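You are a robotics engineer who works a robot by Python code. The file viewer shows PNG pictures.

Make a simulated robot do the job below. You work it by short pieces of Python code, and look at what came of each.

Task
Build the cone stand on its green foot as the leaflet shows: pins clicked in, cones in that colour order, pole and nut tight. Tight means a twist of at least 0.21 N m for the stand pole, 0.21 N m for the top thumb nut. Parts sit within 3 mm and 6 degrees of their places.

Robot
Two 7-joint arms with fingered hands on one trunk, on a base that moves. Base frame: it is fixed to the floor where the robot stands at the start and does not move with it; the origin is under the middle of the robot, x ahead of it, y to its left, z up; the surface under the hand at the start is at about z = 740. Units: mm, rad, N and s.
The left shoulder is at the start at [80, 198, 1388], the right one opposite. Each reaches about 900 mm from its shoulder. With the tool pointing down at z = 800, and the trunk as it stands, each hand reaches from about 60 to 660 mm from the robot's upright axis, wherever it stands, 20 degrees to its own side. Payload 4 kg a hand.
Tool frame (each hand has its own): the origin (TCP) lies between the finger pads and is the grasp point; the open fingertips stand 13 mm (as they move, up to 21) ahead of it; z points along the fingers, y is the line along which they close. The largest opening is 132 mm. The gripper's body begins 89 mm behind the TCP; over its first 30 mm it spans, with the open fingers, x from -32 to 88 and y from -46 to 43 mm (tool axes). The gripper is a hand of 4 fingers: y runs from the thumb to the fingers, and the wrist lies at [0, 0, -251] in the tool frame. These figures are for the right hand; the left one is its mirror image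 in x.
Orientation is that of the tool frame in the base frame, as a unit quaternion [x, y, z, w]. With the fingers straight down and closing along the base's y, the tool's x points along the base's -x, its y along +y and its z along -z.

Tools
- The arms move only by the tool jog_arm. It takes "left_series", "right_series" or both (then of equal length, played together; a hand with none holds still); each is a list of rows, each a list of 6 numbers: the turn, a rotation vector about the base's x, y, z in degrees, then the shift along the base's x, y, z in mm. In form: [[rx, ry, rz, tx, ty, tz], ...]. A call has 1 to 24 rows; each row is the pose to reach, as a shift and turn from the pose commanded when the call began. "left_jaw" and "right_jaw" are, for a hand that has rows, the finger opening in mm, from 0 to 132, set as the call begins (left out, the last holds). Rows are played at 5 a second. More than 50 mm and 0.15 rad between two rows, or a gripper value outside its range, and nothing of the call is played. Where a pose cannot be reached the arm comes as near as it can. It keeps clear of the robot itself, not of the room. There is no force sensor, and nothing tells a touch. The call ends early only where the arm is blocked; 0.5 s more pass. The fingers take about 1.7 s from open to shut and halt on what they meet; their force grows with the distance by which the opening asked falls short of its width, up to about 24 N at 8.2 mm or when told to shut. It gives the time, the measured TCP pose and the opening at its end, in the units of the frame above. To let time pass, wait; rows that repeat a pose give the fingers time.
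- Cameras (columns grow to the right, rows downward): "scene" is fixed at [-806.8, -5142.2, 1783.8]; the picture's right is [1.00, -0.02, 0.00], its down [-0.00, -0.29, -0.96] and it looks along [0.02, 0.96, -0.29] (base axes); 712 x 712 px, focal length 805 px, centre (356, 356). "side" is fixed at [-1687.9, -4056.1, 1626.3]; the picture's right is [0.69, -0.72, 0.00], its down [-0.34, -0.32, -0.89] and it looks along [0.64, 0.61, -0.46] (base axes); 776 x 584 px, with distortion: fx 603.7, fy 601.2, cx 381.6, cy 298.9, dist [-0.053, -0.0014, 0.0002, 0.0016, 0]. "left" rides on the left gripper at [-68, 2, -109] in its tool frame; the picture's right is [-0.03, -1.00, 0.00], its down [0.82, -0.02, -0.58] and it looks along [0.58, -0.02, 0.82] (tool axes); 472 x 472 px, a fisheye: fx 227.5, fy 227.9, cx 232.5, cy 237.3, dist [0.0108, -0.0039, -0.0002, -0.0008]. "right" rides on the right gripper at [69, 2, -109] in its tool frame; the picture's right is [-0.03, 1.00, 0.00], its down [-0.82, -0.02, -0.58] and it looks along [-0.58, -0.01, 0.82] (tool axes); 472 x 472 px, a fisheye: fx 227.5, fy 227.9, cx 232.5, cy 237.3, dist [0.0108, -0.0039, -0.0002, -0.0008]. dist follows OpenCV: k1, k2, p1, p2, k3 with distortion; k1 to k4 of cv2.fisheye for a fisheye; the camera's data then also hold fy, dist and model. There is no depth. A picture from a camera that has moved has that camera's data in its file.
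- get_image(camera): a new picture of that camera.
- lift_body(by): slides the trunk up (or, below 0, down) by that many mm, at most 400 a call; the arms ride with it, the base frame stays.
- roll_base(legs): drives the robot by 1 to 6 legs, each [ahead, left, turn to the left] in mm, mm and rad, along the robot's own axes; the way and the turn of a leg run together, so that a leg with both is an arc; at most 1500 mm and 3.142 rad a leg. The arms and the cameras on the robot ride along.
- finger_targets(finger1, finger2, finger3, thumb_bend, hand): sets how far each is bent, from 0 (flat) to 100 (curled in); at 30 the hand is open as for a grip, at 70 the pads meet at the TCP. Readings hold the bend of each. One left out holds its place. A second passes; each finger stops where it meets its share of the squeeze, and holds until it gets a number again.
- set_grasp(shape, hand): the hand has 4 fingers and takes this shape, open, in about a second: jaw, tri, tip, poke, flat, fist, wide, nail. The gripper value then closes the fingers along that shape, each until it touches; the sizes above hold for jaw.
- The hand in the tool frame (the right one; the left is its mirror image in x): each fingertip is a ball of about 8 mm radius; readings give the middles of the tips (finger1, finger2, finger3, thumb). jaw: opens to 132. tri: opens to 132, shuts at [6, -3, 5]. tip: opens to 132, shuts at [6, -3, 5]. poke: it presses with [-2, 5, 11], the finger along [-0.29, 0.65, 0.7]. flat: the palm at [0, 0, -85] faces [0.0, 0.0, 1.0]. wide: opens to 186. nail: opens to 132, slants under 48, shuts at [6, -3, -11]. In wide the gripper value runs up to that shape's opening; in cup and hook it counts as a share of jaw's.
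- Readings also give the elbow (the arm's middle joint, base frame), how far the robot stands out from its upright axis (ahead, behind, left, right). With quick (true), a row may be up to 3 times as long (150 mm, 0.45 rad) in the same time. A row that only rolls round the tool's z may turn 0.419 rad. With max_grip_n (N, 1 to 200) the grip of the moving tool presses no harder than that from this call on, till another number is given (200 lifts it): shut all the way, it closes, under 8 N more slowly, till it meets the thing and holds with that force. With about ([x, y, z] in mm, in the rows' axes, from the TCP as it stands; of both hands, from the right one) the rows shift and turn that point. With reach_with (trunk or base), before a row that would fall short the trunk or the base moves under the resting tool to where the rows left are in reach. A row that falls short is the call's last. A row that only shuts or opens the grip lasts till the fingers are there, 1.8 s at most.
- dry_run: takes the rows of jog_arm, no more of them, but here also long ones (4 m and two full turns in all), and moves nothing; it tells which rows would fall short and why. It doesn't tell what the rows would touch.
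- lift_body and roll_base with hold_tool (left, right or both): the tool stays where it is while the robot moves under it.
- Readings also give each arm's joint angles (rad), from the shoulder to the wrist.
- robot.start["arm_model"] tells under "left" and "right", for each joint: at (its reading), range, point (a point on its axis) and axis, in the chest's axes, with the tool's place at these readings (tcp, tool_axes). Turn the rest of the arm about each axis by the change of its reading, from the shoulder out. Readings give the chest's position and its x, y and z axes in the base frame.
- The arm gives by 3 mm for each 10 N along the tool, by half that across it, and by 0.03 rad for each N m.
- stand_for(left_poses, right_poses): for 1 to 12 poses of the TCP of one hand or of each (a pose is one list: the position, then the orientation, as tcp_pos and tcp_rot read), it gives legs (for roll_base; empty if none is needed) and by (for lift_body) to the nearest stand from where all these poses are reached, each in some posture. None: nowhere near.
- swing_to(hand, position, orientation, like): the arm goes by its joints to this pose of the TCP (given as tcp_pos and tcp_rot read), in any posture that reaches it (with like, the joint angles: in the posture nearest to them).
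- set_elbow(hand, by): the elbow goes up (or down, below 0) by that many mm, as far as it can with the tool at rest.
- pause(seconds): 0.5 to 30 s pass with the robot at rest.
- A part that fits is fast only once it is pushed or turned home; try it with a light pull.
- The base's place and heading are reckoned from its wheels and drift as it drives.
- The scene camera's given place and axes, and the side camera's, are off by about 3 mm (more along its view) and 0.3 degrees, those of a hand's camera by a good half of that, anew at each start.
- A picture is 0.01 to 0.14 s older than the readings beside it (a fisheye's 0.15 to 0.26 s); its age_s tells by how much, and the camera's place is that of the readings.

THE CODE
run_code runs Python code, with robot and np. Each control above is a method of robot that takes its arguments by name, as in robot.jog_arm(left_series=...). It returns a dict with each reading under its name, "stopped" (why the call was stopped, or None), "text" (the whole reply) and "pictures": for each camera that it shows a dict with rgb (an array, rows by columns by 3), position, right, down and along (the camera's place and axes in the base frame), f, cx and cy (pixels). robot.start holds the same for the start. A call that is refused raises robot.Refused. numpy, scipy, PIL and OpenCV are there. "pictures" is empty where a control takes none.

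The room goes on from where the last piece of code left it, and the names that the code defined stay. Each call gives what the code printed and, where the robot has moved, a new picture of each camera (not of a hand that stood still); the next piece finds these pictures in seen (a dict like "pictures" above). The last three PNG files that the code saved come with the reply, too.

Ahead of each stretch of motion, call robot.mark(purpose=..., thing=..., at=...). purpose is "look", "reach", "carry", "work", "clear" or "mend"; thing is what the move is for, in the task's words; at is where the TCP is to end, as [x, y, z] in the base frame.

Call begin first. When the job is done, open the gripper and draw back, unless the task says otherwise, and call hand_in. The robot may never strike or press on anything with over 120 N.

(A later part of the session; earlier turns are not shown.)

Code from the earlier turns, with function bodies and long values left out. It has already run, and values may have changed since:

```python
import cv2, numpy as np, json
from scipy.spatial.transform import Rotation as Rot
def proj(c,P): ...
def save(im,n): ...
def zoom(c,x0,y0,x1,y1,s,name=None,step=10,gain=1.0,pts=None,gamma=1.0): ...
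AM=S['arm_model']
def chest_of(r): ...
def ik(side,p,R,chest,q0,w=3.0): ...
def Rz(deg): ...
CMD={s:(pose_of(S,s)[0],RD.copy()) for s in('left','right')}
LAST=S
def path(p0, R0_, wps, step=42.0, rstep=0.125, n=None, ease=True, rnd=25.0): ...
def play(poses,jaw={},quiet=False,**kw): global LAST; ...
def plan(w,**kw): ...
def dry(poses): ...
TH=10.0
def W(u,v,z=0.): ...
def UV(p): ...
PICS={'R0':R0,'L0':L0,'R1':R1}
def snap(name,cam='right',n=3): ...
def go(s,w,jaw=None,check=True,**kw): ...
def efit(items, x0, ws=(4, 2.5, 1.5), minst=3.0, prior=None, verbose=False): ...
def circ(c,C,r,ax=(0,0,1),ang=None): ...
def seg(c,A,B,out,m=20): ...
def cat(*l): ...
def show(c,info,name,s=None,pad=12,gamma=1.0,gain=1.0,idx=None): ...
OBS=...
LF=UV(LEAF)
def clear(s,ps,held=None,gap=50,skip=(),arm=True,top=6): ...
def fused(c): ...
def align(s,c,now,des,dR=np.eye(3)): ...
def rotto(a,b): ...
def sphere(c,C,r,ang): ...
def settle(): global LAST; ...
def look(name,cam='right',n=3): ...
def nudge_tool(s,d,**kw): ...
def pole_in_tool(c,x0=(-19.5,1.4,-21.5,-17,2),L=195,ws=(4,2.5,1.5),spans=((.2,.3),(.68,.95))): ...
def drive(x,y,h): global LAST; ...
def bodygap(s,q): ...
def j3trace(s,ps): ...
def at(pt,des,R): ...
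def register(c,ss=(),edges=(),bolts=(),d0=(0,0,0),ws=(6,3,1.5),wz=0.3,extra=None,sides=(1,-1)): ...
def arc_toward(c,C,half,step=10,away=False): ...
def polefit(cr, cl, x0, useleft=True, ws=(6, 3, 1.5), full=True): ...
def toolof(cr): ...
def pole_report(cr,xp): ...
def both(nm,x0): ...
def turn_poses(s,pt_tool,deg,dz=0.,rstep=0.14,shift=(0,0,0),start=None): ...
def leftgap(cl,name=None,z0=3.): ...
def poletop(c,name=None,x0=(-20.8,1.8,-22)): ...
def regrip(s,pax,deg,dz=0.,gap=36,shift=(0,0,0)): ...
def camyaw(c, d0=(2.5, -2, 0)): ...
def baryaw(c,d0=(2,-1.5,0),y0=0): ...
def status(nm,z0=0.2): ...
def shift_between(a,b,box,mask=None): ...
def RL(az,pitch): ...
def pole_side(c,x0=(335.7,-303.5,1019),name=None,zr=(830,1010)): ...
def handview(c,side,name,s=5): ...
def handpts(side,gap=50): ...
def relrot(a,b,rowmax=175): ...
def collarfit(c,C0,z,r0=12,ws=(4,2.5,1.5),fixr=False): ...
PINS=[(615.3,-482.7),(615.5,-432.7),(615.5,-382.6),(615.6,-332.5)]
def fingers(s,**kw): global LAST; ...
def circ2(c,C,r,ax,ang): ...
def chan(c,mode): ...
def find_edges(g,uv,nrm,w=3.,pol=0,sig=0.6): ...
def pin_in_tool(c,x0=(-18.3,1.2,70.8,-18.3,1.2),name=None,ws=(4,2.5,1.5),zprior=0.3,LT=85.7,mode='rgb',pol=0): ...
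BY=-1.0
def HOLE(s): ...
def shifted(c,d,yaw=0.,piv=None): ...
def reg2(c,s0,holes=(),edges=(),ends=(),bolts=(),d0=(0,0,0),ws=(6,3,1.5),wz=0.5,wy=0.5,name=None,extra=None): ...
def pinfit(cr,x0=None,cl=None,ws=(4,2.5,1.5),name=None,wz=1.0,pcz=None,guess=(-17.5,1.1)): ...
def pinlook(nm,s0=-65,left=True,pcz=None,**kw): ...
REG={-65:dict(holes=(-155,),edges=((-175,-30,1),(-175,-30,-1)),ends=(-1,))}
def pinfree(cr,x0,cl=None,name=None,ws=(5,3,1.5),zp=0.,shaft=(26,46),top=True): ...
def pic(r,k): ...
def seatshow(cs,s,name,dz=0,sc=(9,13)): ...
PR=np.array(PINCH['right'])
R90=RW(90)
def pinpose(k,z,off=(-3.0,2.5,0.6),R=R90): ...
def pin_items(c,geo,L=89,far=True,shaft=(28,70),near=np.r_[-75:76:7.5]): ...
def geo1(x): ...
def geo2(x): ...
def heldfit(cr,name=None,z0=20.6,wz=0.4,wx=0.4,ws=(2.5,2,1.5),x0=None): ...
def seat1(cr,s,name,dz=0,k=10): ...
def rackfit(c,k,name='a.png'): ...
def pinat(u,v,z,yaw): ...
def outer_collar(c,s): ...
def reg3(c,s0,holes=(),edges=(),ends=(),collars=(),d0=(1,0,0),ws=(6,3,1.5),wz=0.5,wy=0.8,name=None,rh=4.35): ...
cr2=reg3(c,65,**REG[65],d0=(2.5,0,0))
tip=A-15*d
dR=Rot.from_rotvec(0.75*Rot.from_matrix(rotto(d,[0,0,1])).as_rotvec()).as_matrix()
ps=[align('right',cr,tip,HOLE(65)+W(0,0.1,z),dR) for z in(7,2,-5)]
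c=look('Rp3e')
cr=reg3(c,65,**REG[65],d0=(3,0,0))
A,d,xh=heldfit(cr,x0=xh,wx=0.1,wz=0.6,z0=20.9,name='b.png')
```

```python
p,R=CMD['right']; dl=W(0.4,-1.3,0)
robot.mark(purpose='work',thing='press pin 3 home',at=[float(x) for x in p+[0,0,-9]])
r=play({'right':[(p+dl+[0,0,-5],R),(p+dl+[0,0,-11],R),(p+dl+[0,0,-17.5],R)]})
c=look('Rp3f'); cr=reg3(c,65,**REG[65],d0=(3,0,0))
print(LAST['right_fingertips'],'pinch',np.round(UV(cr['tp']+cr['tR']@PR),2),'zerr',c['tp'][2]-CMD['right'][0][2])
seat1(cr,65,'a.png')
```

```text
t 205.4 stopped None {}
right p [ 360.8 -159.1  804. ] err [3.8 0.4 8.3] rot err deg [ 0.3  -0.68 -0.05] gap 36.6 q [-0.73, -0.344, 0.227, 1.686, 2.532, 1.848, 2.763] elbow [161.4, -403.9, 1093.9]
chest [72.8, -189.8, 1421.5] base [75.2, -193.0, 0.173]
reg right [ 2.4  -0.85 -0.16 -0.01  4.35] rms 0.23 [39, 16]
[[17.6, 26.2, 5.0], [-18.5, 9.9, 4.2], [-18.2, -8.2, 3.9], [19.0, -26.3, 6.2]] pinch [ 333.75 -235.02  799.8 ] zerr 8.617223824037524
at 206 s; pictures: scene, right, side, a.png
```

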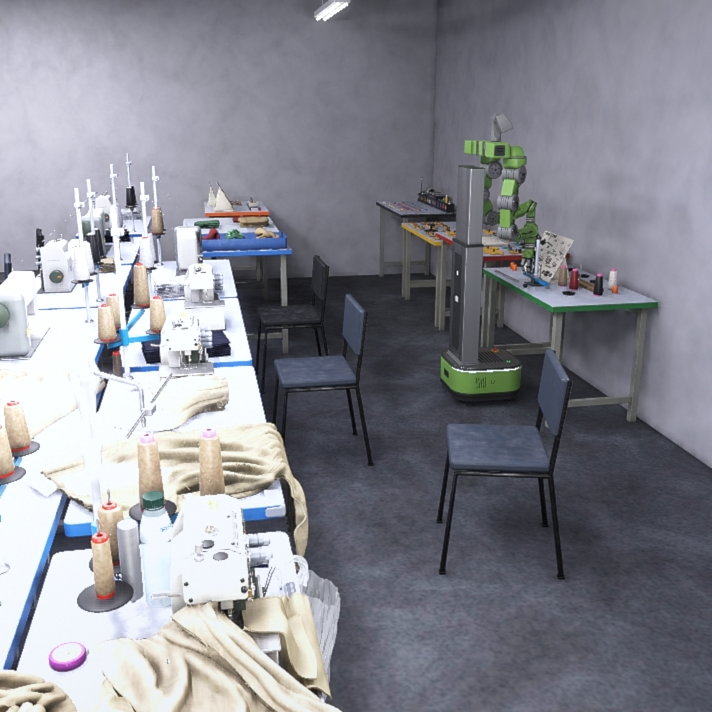

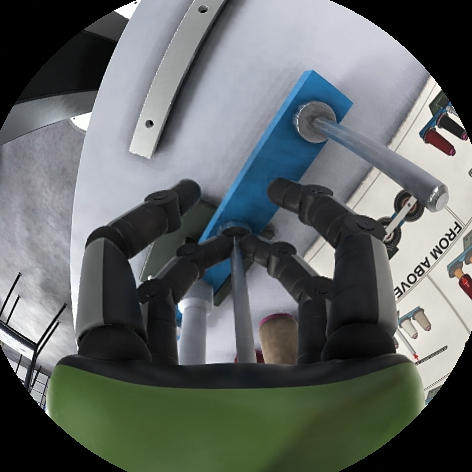

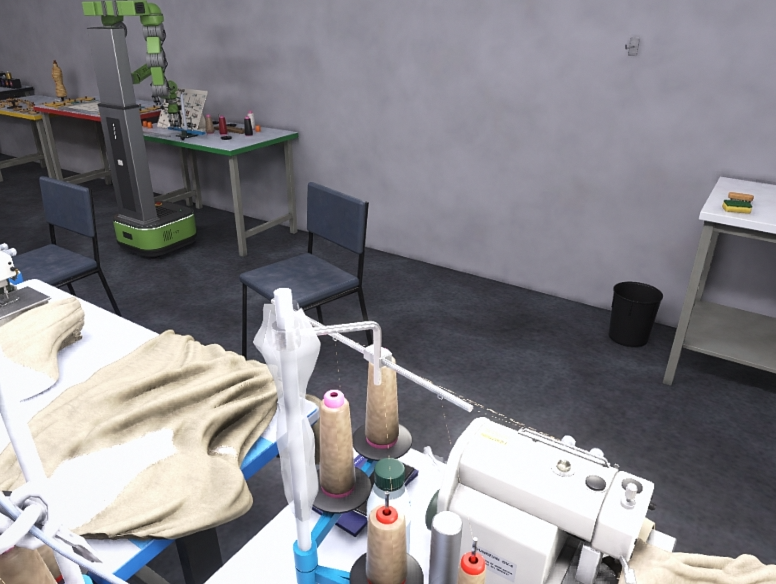

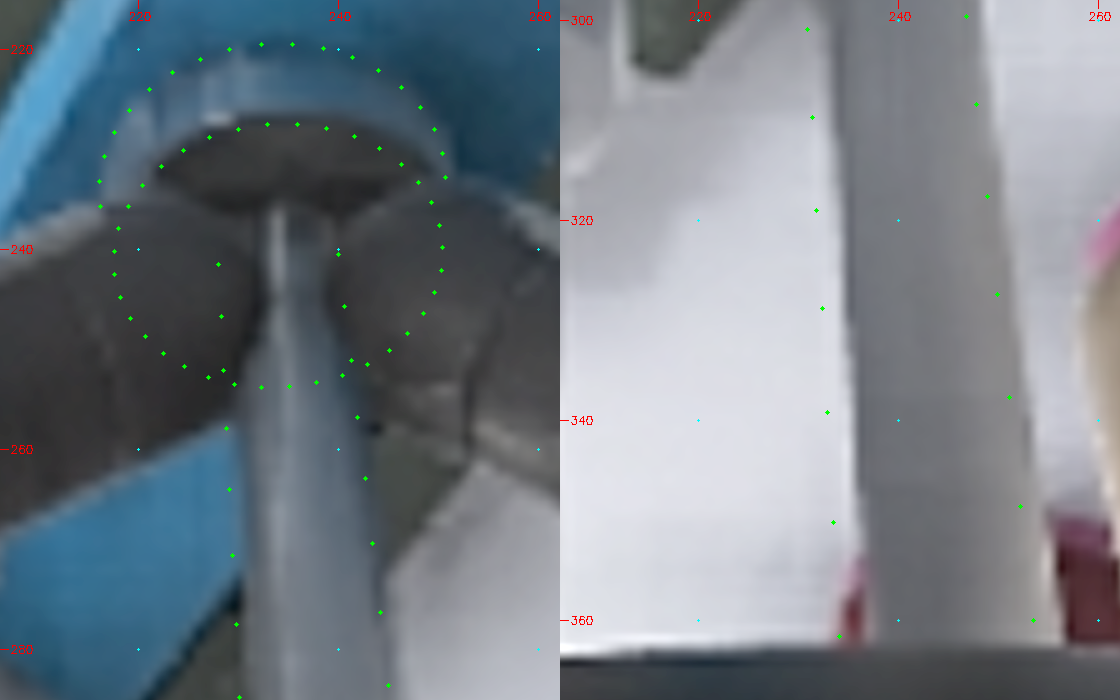

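```python
p,R=CMD['right']; dl=W(0.3,-0.5,0)
robot.mark(purpose='work',thing='light pull on pin 3',at=[float(x) for x in p+[0,0,13]])
r=play({'right':[(p+dl+[0,0,8],R),(p+dl+[0,0,14],R)]})
c=look('Rp3g'); cr=reg3(c,65,**REG[65],d0=(3,0,0))
print(LAST['right_fingertips'],'pinch',np.round(UV(cr['tp']+cr['tR']@PR),2),'zerr',c['tp'][2]-CMD['right'][0][2])
seat1(cr,65,'a.png')
```

```text
t 206.7 stopped None {}
right p [ 360.2 -161.1  809.2] err [ 2.8 -1.2 -0.5] rot err deg [0.17 0.4  0.06] gap 36.6 q [-0.721, -0.354, 0.239, 1.7, 2.529, 1.881, 2.735] elbow [161.3, -402.5, 1092.6]
chest [74.8, -189.3, 1420.7] base [75.3, -192.9, 0.173]
reg right [ 3.21 -1.68  0.06  0.08  4.35] rms 0.2 [39, 16]
[[17.6, 26.2, 5.0], [-18.3, 8.9, 4.9], [-17.9, -9.9, 5.7], [19.0, -26.3, 6.2]] pinch [ 334.36 -235.15  803.86] zerr -0.8830647630190924
at 207 s; pictures: scene, right, side, a.png
```

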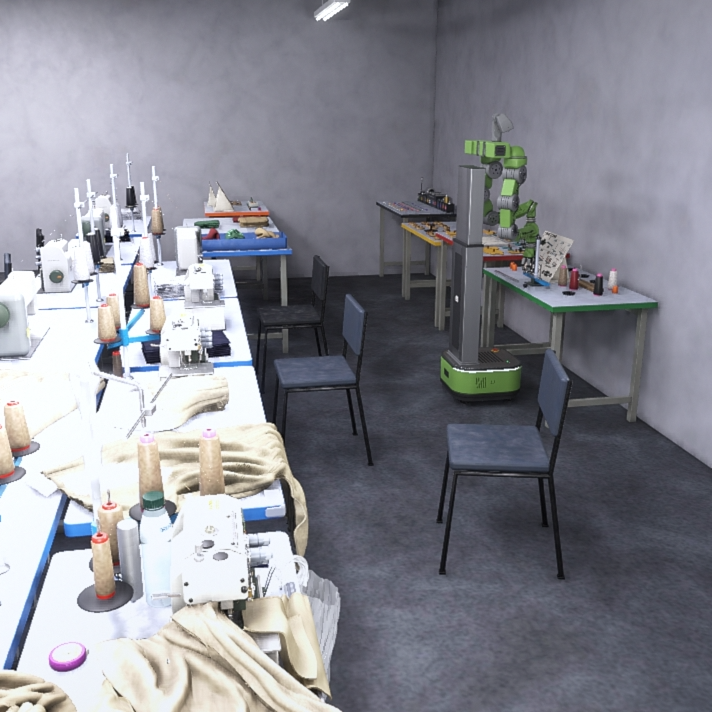

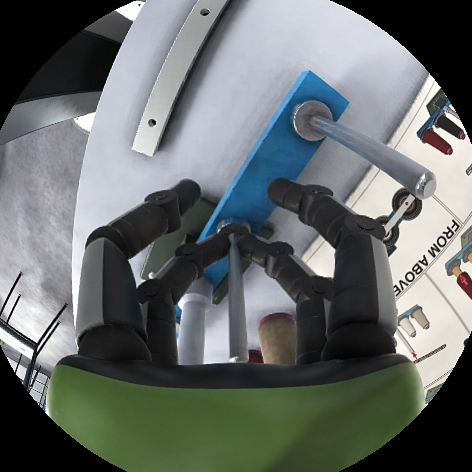

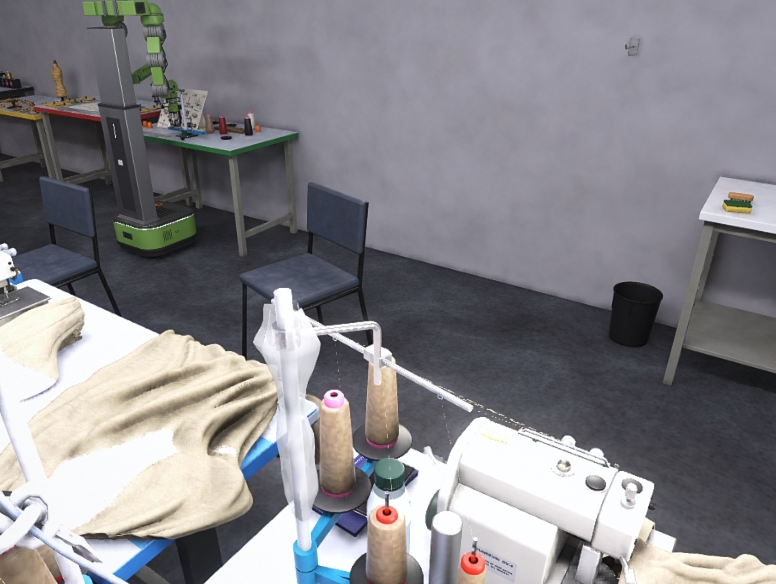

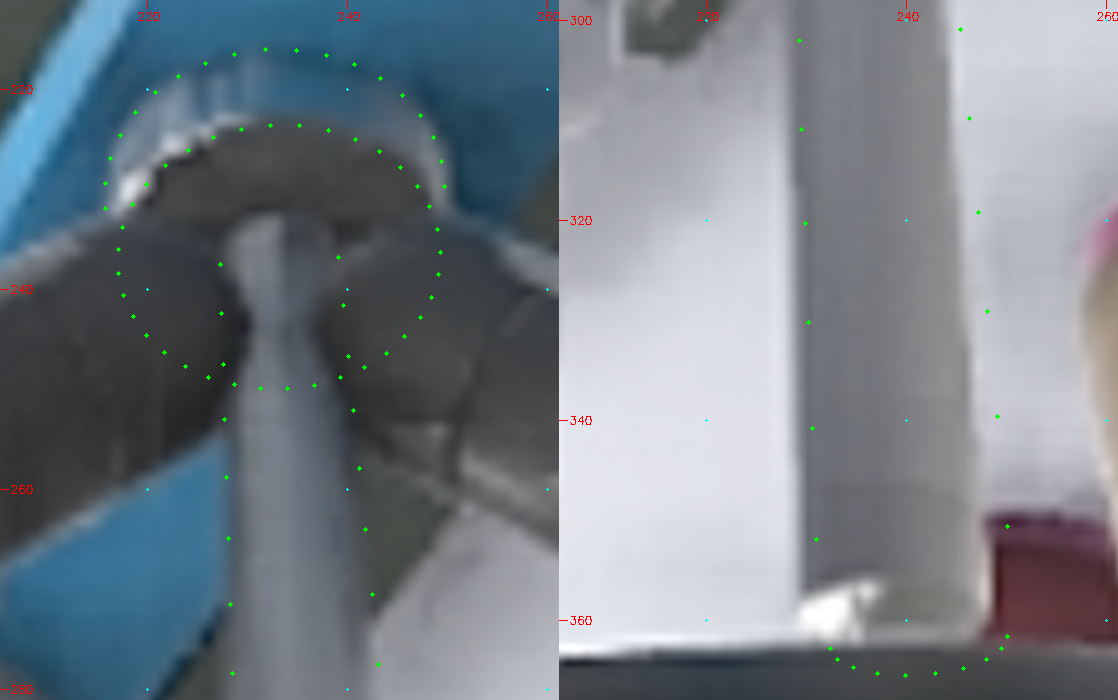

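```python
OBS['p65']=(336.5,-237.5,784,880,5)
CR=chest_of(LAST)[1]
def vchest(u0,v0,z): return (W(u0,v0,z),CR)
def trace(s,q,poses,ch):
    out=[]
    for p,R in poses:
        q,e=ik(s,p,R,ch,q); out.append((q,e,bodygap(s,q)))
    return out
def seq(p0,wps,**kw): return path(p0[0],p0[1],wps,**kw)
q0=np.array(LAST['right_joint angles'])
for st in[(40,-302,1421),(55,-302,1421),(55,-290,1421),(50,-320,1410),(60,-320,1421),(45,-302,1400)]:
    ch=vchest(*st); du,dv=st[0]-40,st[1]+201
    a=CMD['right']; a=(a[0]+W(du,dv,st[2]-1421),a[1])
    T1=trace('right',q0,seq(a,[pinat(450+du,-240+dv,925,-30),pinat(560,-380,925,60),pinat(616,-332.5,880,90),pinat(616,-332.5,779,90)]),ch)
    T2=trace('right',T1[-1][0],seq(pinat(616,-332.5,779,90),[pinat(616,-332.5,900,90),pinat(560,-400,930,90),pinat(420,-450,930,90),pinat(331,-457,880,90),pinat(331,-457,795,90)]),ch)
    print(st,'pick err',round(T1[-1][1],2),np.round(T1[-1][0],2),'gap',round(min(t[2] for t in T1)),'| place gaps',[round(t[2]) for t in T2[-9:]],np.round(T2[-1][0],2),round(max(t[1] for t in T2),2))
print(np.round(AM['right']['range'],2).tolist())
```

```text
(40, -302, 1421) pick err 2.08 [-0.29  0.92 -0.19  0.33  2.8   1.24 -0.05] gap 67 | place gaps [85, 61, 40, 26, 25, 25, 26, 26, 26] [-0.11 -0.59  0.43  1.65  2.58  1.81 -0.45] 0.11
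(55, -302, 1421) pick err 0.06 [-0.3   0.65  0.06  0.47  2.75  1.4  -0.1 ] gap 66 | place gaps [62, 41, 29, 26, 26, 27, 27, 27, 28] [-0.12 -0.75  0.64  1.54  2.61  1.73 -0.41] 0.04
(55, -290, 1421) pick err 0.04 [-0.28  0.61  0.09  0.49  2.74  1.42 -0.13] gap 65 | place gaps [61, 38, 24, 20, 19, 18, 18, 19, 19] [-0.06 -0.76  0.66  1.53  2.61  1.72 -0.47] 0.04
(50, -320, 1410) pick err 0.06 [-0.33  0.7   0.05  0.44  2.74  1.4  -0.07] gap 67 | place gaps [65, 45, 36, 34, 35, 37, 38, 38, 38] [-0.2  -0.75  0.69  1.54  2.59  1.77 -0.35] 0.05
(60, -320, 1421) pick err 0.06 [-0.34  0.66  0.05  0.46  2.75  1.39 -0.06] gap 67 | place gaps [62, 44, 37, 35, 36, 38, 40, 40, 39] [-0.21 -0.75  0.63  1.56  2.61  1.73 -0.32] 0.04
(45, -302, 1400) pick err 0.04 [-0.29  0.62  0.15  0.48  2.72  1.47 -0.14] gap 64 | place gaps [62, 40, 29, 25, 25, 26, 27, 26, 26] [-0.12 -0.8   0.77  1.51  2.59  1.79 -0.44] 0.03
[[-1.87, 1.87], [-1.15, 2.16], [-0.45, 1.66], [0.03, 2.57], [-2.86, 2.86], [-2.86, 2.86], [-3.0, 3.0]]
at 207 s; pictures: none, as the robot has not moved
```

```python
p,R=CMD['right']
wr=[(p+[0,0,100],R),pinat(442,-225,925,-60)]
wl=[(W(420,0,1075),RL(-90,0))]
ps=plan({'right':wr,'left':wl},step=41,rnd=22)
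g=min(j3trace('right',ps['right']),j3trace('left',ps['left'])); clear('right',ps['right'],gap=36); clear('left',ps['left'],gap=70); t=dry(ps); print(t[:30])
e=ps['right'][-1]; sv=CMD['right']; CMD['right']=e; clear('right',[(e[0]+W(18,-102,0)*k,e[1]) for k in np.linspace(0.1,1,10)],gap=36,arm=False); CMD['right']=sv
if t.startswith('every') and g>3:
    robot.mark(purpose='clear',thing='let go of pin 3',at=[float(x) for x in wr[-1][0]])
    r=play(ps,jaw={'right':36})
    c=look('Rp3h'); cl=fused(snap('Lp3h','left'))
```

```text
right body gap [92, 92, 90, 85, 79, 77]
left body gap [23, 13, 0, 0, 6, 9]
rows 6 clear: [('hand/p65', 11, 2), ('hand/p155', 20, 0), ('hand/pole', 20, 3), ('hand/footblock', 32, 0), ('arm/pole', 35, 0), ('hand/leaf', 53, 5)]
qmin [-0.73 -0.45  0.28  1.52  2.19  1.98  2.2   0.01] qmax [-0.54 -0.19  0.57  1.82  2.48  2.46  2.69  0.03] end [-0.54 -0.19  0.57  1.52  2.19  2.46  2.2   0.01]
rows 6 clear: [('hand/leaf', 55, 0), ('hand/p155', 150, 0), ('hand/hL1', 168, 0), ('hand/table', 180, 0), ('arm/leaf', 205, 0), ('hand/hL2', 217, 0)]
qmin [ 0.01 -0.86  0.82  1.3   1.84  2.51 -1.31  0.01] qmax [ 0.17 -0.5   1.62  1.6   2.28  2.86 -1.12  0.03] end [ 0.01 -0.86  1.62  1.3   1.84  2.86 -1.3   0.01]
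every row is in reach
left fin
rows 10 clear: [('hand/pole', 25, 6), ('hand/leaf', 39, 9), ('hand/tan', 56, 9), ('hand/p65', 68, 1), ('hand/p155', 88, 0), ('hand/p-65', 92, 9)]
at 207 s; pictures: scene, side
```

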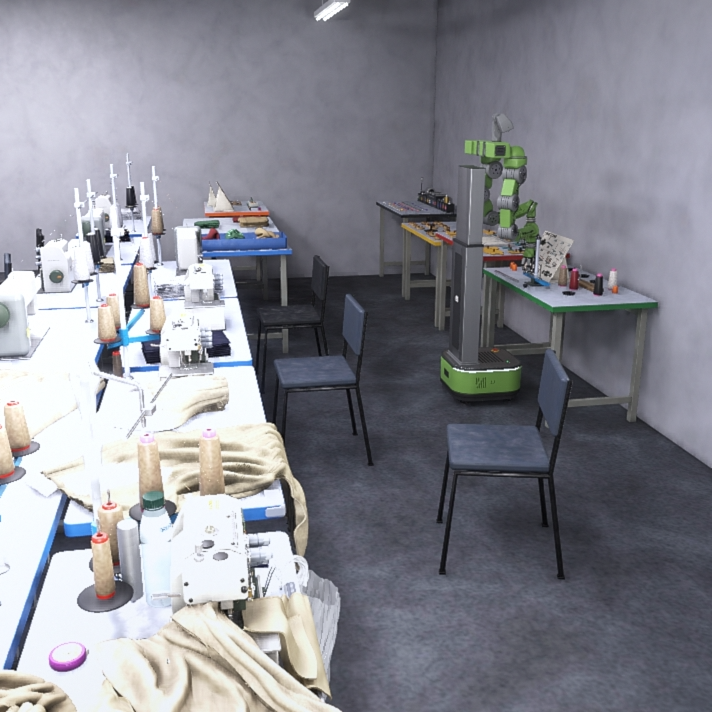

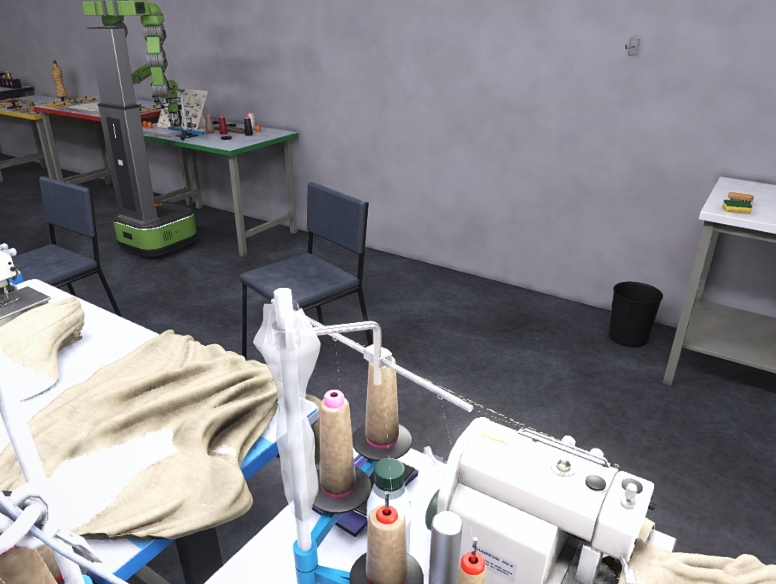

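```python
ps=plan({'right':wr},step=41,rnd=22)
e=CMD['left']; clear('left',[(e[0]+W(18,-102,0)*k,e[1]) for k in np.linspace(0.1,1,10)],gap=70,arm=False)
robot.mark(purpose='clear',thing='let go of pin 3',at=[float(x) for x in wr[-1][0]])
r=play(ps,jaw={'right':36})
c=look('Rp3h')
robot.mark(purpose='reach',thing='pin 4 in the rack',at=[float(x) for x in pinat(616,-332.5,779,90)[0]])
b=W(58,-303); r=drive(b[0],b[1],np.radians(TH))
c=look('Rp4_0'); cl=fused(snap('Lp4_0','left'))
save(cv2.resize(c['rgb'],None,fx=2,fy=2,interpolation=cv2.INTER_CUBIC),'a.png')
save(cv2.resize(cl['rgb'],None,fx=2,fy=2,interpolation=cv2.INTER_CUBIC),'b.png')
```

```text
rows 10 clear: [('hand/leaf', 39, 9), ('hand/p155', 76, 9), ('hand/p65', 144, 9), ('hand/hL1', 166, 0), ('hand/table', 175, 0), ('hand/pole', 191, 9)]
t 208.9 stopped None {}
right p [ 464.9 -133.3  930.7] err [ 3.5 -1.7  0.7] rot err deg [ 0.15  0.06 -0.05] gap 35.2 q [-0.532, -0.168, 0.543, 1.545, 2.175, 2.482, 2.178] elbow [237.5, -329.8, 1113.7]
chest [73.3, -190.3, 1421.4] base [75.2, -193.0, 0.173]
t 211.2 stopped None {}
left p [450.1 -10.8 927.5] err [ 4.9 -1.9 -1.6] rot err deg [0.02 0.06 0.08] gap 69.3 q [0.18, -0.459, 0.742, 1.595, 2.353, 2.435, -1.066] elbow [157.2, -78.4, 1121.1]
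right p [ 499.8 -234.4  931.3] err [ 3.4 -1.3  2.2] rot err deg [ 0.2   0.16 -0.05] gap 35.2 q [-0.532, -0.168, 0.543, 1.546, 2.176, 2.48, 2.178] elbow [272.3, -429.2, 1113.6]
chest [110.2, -291.4, 1420.5] base [109.1, -289.2, 0.175]
chest UV [  57.9 -306.1 1420.5]
at 212 s; pictures: scene, right, left, side, a.png, b.png
```

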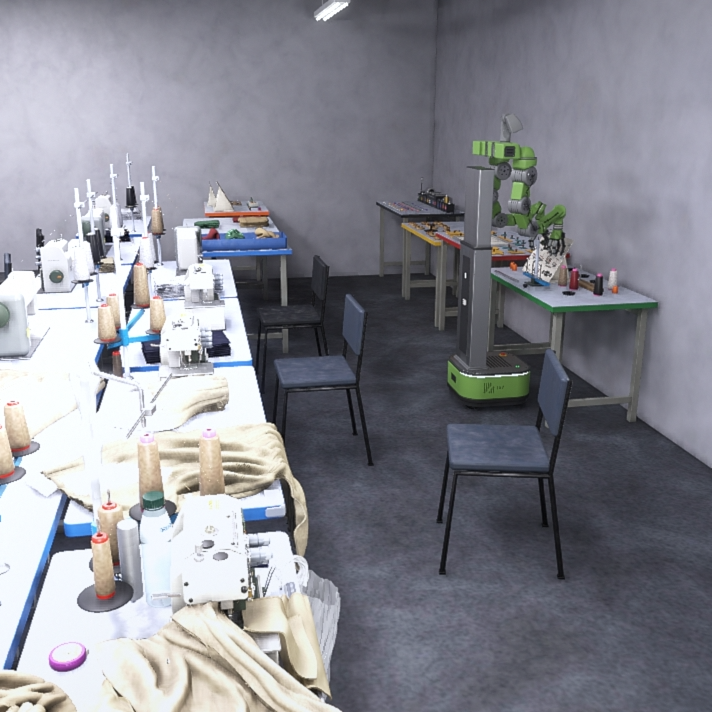

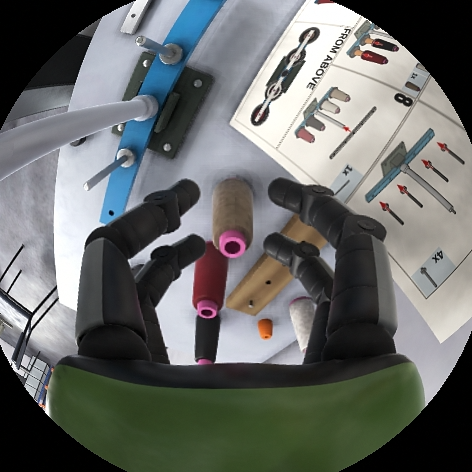

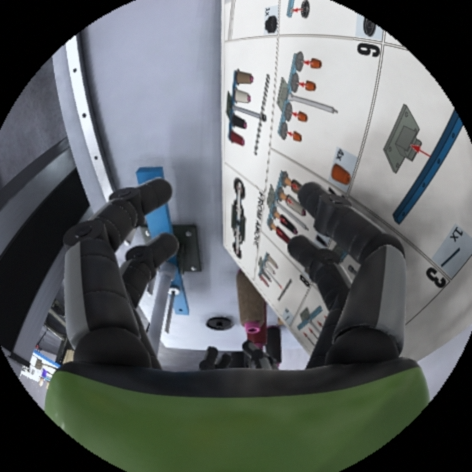

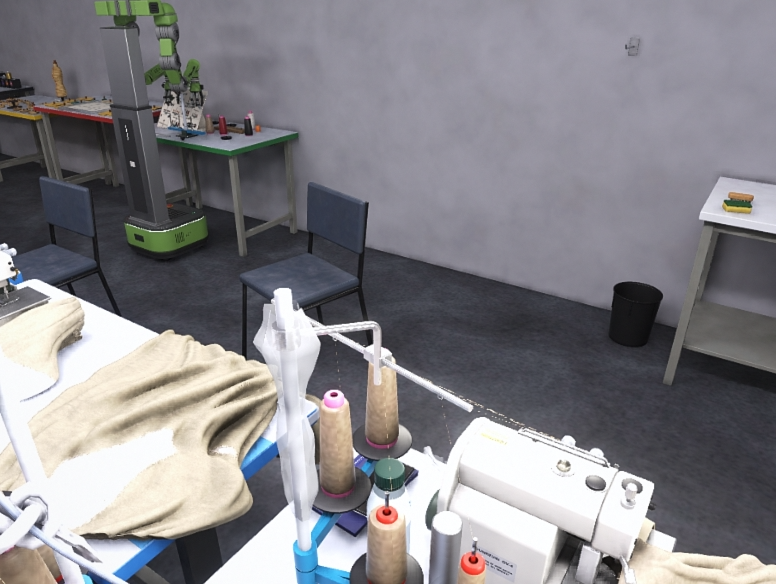

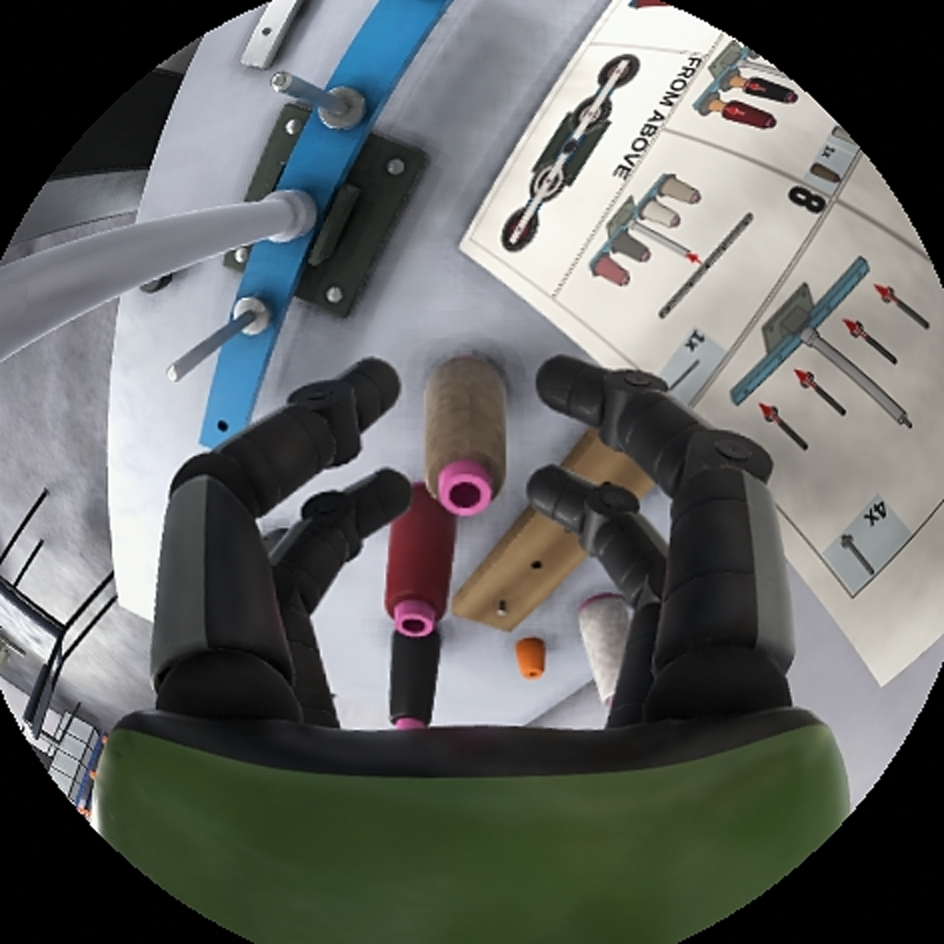

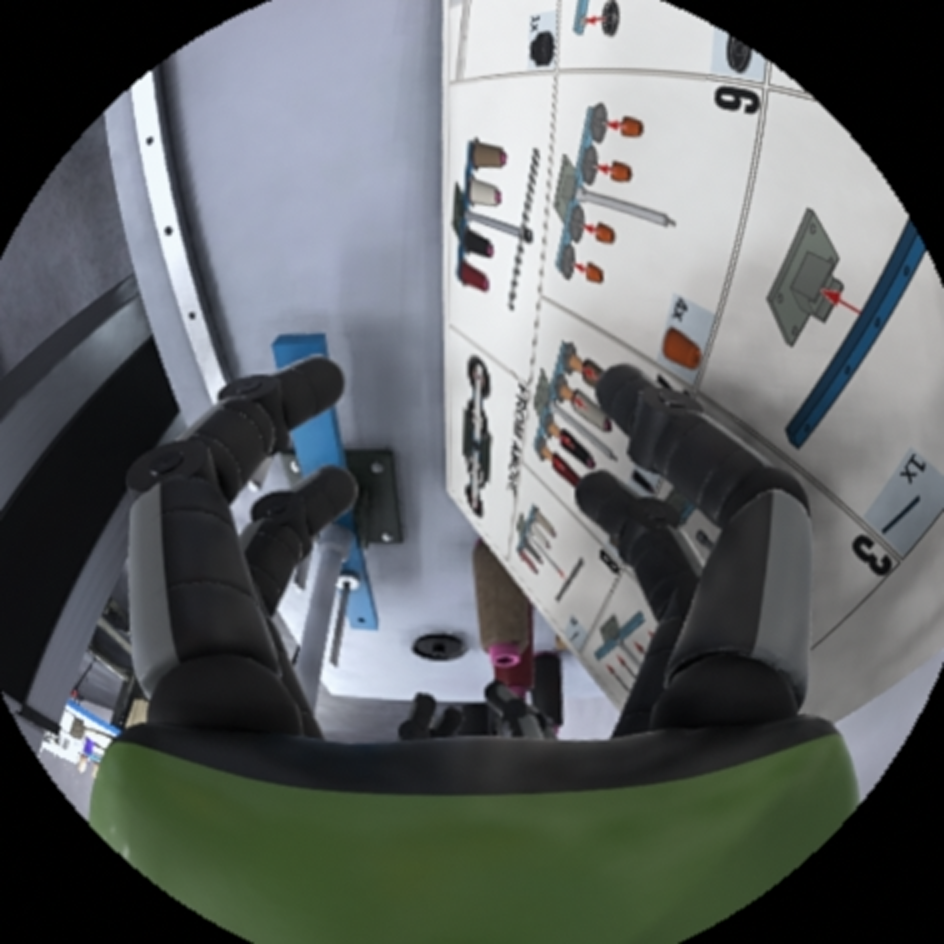

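```python
cr=reg3(c,0,holes=(-155,),edges=((85,130,1),(85,130,-1),(-170,-100,1),(-170,-125,-1)),collars=(65,-65),d0=(2,-1,0),name='a.png',ws=(6,4,2,1.5))
p,R=CMD['right']; print(np.round(UV(p+R@PR),1))
wr=[pinat(490,-365,925,-10),pinat(560,-372,915,55),pinat(606,-340,890,88),pinpose(3,862,off=(-2.4,2.9,0.6)),pinpose(3,787,off=(-2.4,2.9,0.6))]
ps=plan({'right':wr},step=41,rstep=0.2,rnd=22)
g=j3trace('right',ps['right']); clear('right',ps['right'],gap=36,top=8); t=dry(ps); print(t[:200])
```

```text
reg right [ 2.77 -2.22 -1.15  0.26  3.48] rms 0.29 [30, 27, 34]
[ 458.8 -331.1  924.1]
right body gap [76, 73, 70, 66, 64, 63, 64, 66, 70, 74, 80, 93, 107, 124, 140, 155, 165]
rows 17 clear: [('hand/pin4', 11, 14), ('hand/leaf', 11, 16), ('arm/leaf', 23, 16), ('hand/tan', 30, 15), ('hand/pole', 38, 3), ('hand/table', 40, 16), ('hand/red', 59, 9), ('arm/pole', 78, 0)]
qmin [-0.52 -0.25  0.14  0.54  2.19  1.48 -0.31  0.01] qmax [-0.27  0.56  0.72  1.54  2.71  2.46  2.07  0.04] end [-0.31  0.56  0.14  0.54  2.71  1.48 -0.12  0.03]
every row is in reach
right fingertips at the last pose, as now bent (base frame): [[646.0, -258.0, 790.0], [640.0, -223.0, 790.0], [691.0, -214.0, 790.0], [698.0, -250.0, 789.0]]
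at 212 s; pictures: scene, side, a.png
```

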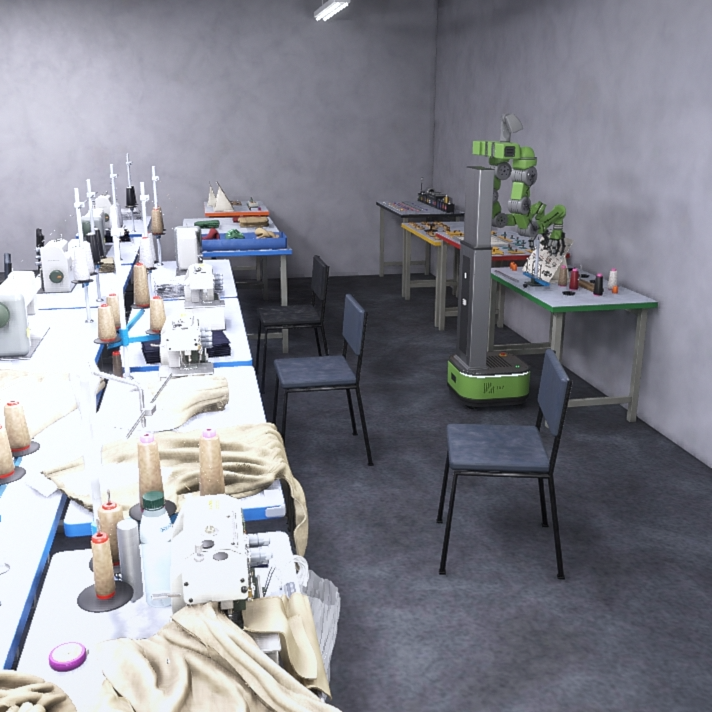

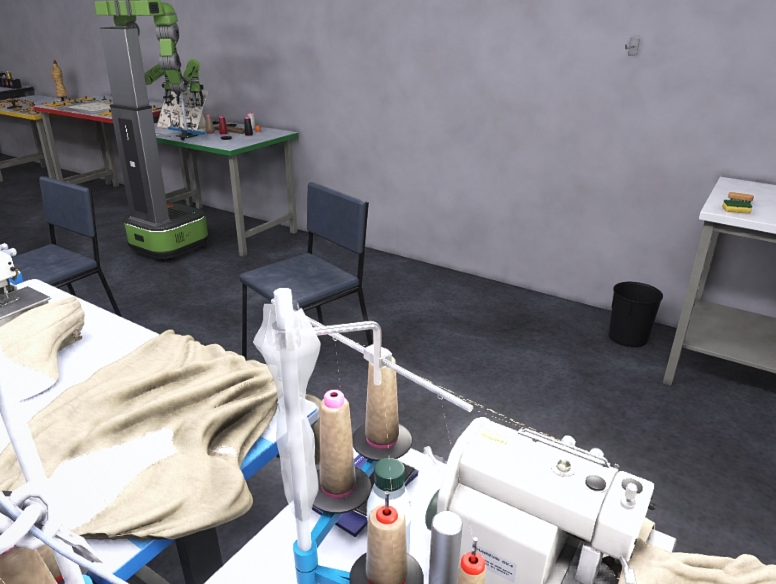

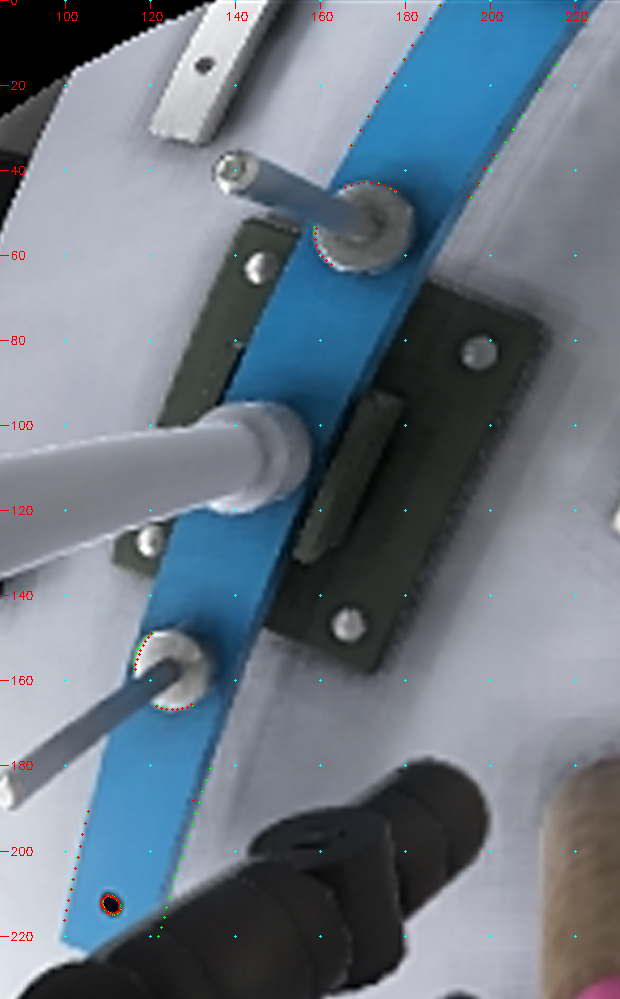

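```python
print(np.round(LF,1))
ims=[]
for k in('Rp4_0','Rp3h','Lp4_0','Lp2d'):
    q=fused(PICS[k]); 
    m=proj(q,W(*LF[1])); m0=proj(q,W(*LF[0])); print(k,np.round(m0),np.round(m))
q=fused(PICS['Rp4_0'])
for j in range(4): print(j,np.round(proj(q,W(*LF[j])),1))
zoom(q,400,300,472,372,12,'a.png',pts=[proj(q,W(*LF[j])) for j in range(4)]);
zoom(q,210,105,260,150,14,'b.png',pts=[proj(q,W(*LF[j])) for j in range(4)]);
```

```text
[[ 580.1  128.2 1005. ]
 [ 587.2 -286.3 1005. ]
 [ 435.5 -286.6  744. ]
 [ 427.5  134.5  745. ]]
Rp4_0 [531.  24.] [441. 344.]
Rp3h [557.  65.] [343. 404.]
Lp4_0 [520.  24.] [346. 395.]
Lp2d [575. 166.] [327. 403.]
0 [531.3  23.6]
1 [440.6 343.8]
2 [232.2 124.6]
3 [364.5 -65.8]
at 212 s; pictures: a.png, b.png
```

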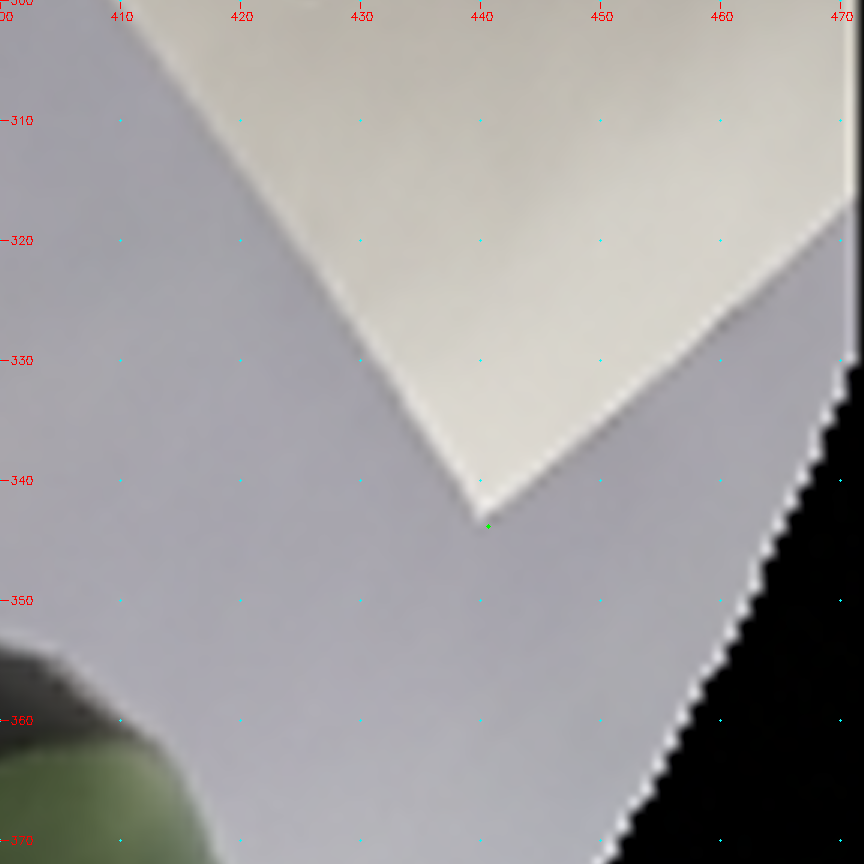

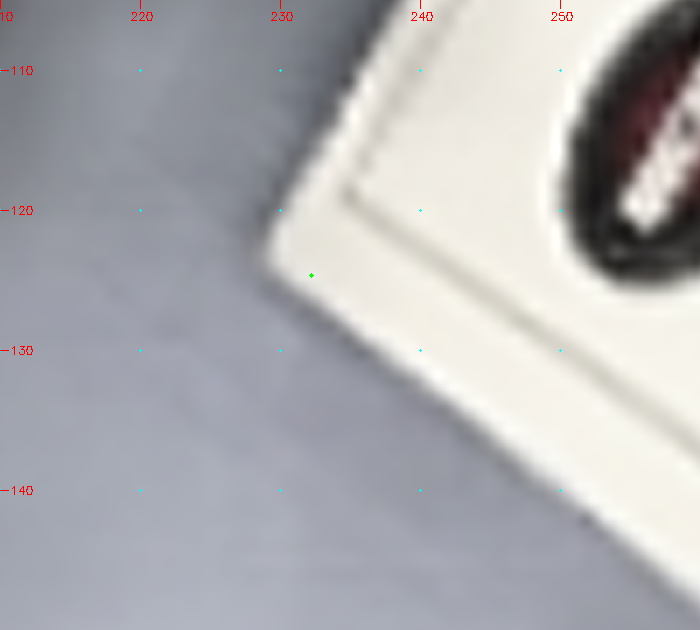

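```python
wr=[pinat(490,-365,925,-10),pinat(560,-372,915,55),pinat(606,-341,890,88),pinpose(3,862,off=(-2.2,1.7,0.6)),pinpose(3,784,off=(-2.2,1.7,0.6))]
ps=plan({'right':wr},step=41,rstep=0.2,rnd=22)
r=play(ps,quick=True)
c=look('Rp4a'); print(np.round(UV(c['tp']+c['tR']@PR),2))
PINS[3]=(615.6,-333.7); G=rackfit(c,3)
```

```text
t 216.3 stopped None {}
right p [ 669.1 -236.6  791.8] err [3.  0.6 2.2] rot err deg [-0.07 -0.09 -0.18] gap 35.2 q [-0.307, 0.564, 0.134, 0.555, 2.71, 1.484, -0.122] elbow [419.7, -365.6, 1173.3]
chest [109.5, -288.2, 1420.8] base [109.0, -288.8, 0.175]
[ 616.62 -330.97  787.58]
[614.36, -331.13, 762.8, 3.18, -1.08] 0.55 [16, 3, 41]
in tool [-18.15   3.1   13.79]
at 217 s; pictures: scene, right, side, a.png
```

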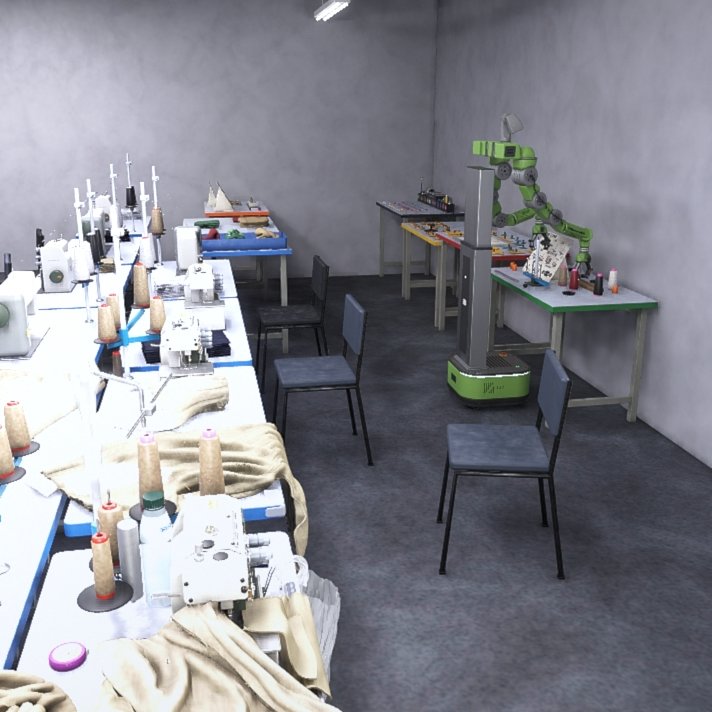

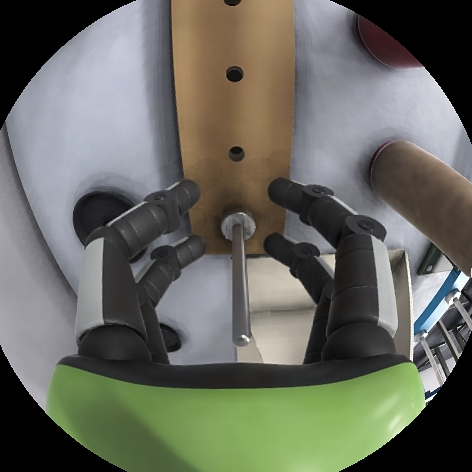

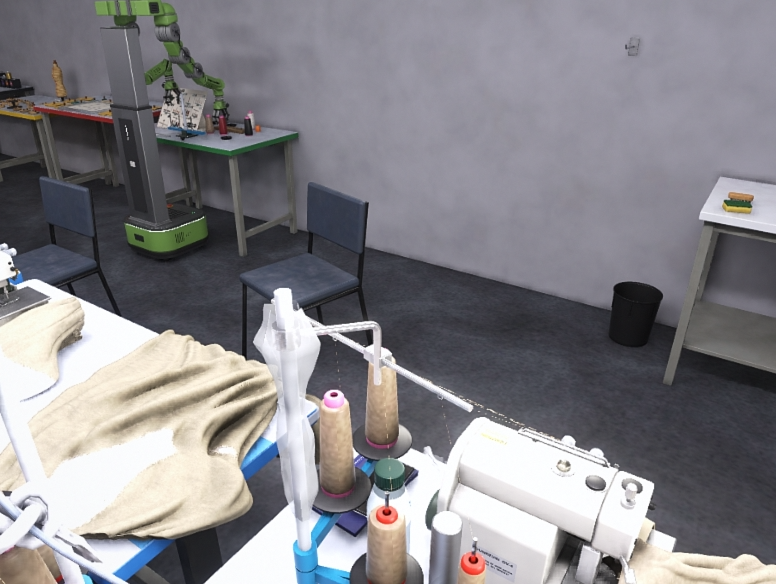

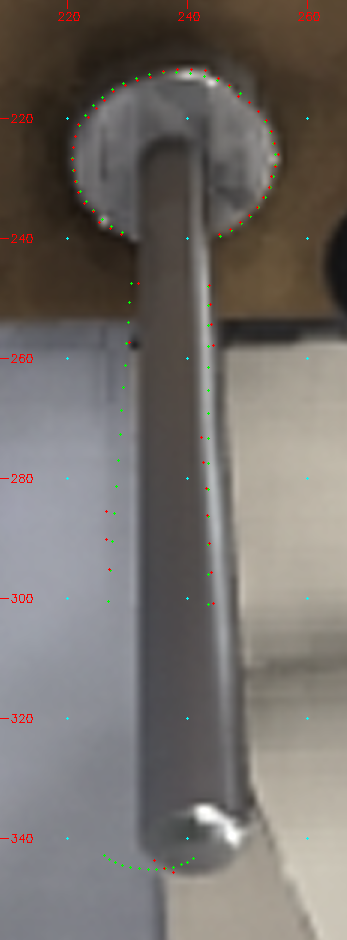

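```python
PINS[3]=(613.8,-331.5); G=rackfit(c,3)
OBS.pop('pin4',None)
now=c['tp']+c['tR']@PR
tg=align('right',c,now,G+W(0.3,-0.2,0.2),R90@c['tR'].T)
r=go('right',[tg],check=False)
c=look('Rp4a2'); G=rackfit(c,3,'b.png')
```

```text
[614.54, -331.1, 762.82, -0.09, -0.54] 0.4 [24, 13, 41]
in tool [-18.28   3.5   13.76]
t 217.6 stopped None {}
right p [ 668.3 -237.   782.2] err [3.8 1.  1.4] rot err deg [-0.27 -0.1   0.23] gap 35.2 q [-0.307, 0.606, 0.087, 0.515, 2.73, 1.429, -0.11] elbow [426.4, -361.6, 1175.5]
chest [109.7, -288.1, 1420.8] base [109.0, -288.8, 0.175]
UV [ 617.  -349.4  782.2] tips [[17.6, 26.2, 5.0], [-17.5, 26.0, 4.9], [-17.0, -25.8, 4.8], [19.0, -26.3, 6.2]] bend [59.0, 59.0, 59.0, 59.0]
[615.24, -331.09, 762.78, -0.18, 0.46] 0.3 [24, 0, 41]
in tool [-17.97   2.14   3.67]
at 218 s; pictures: scene, right, side, a.png, b.png
```

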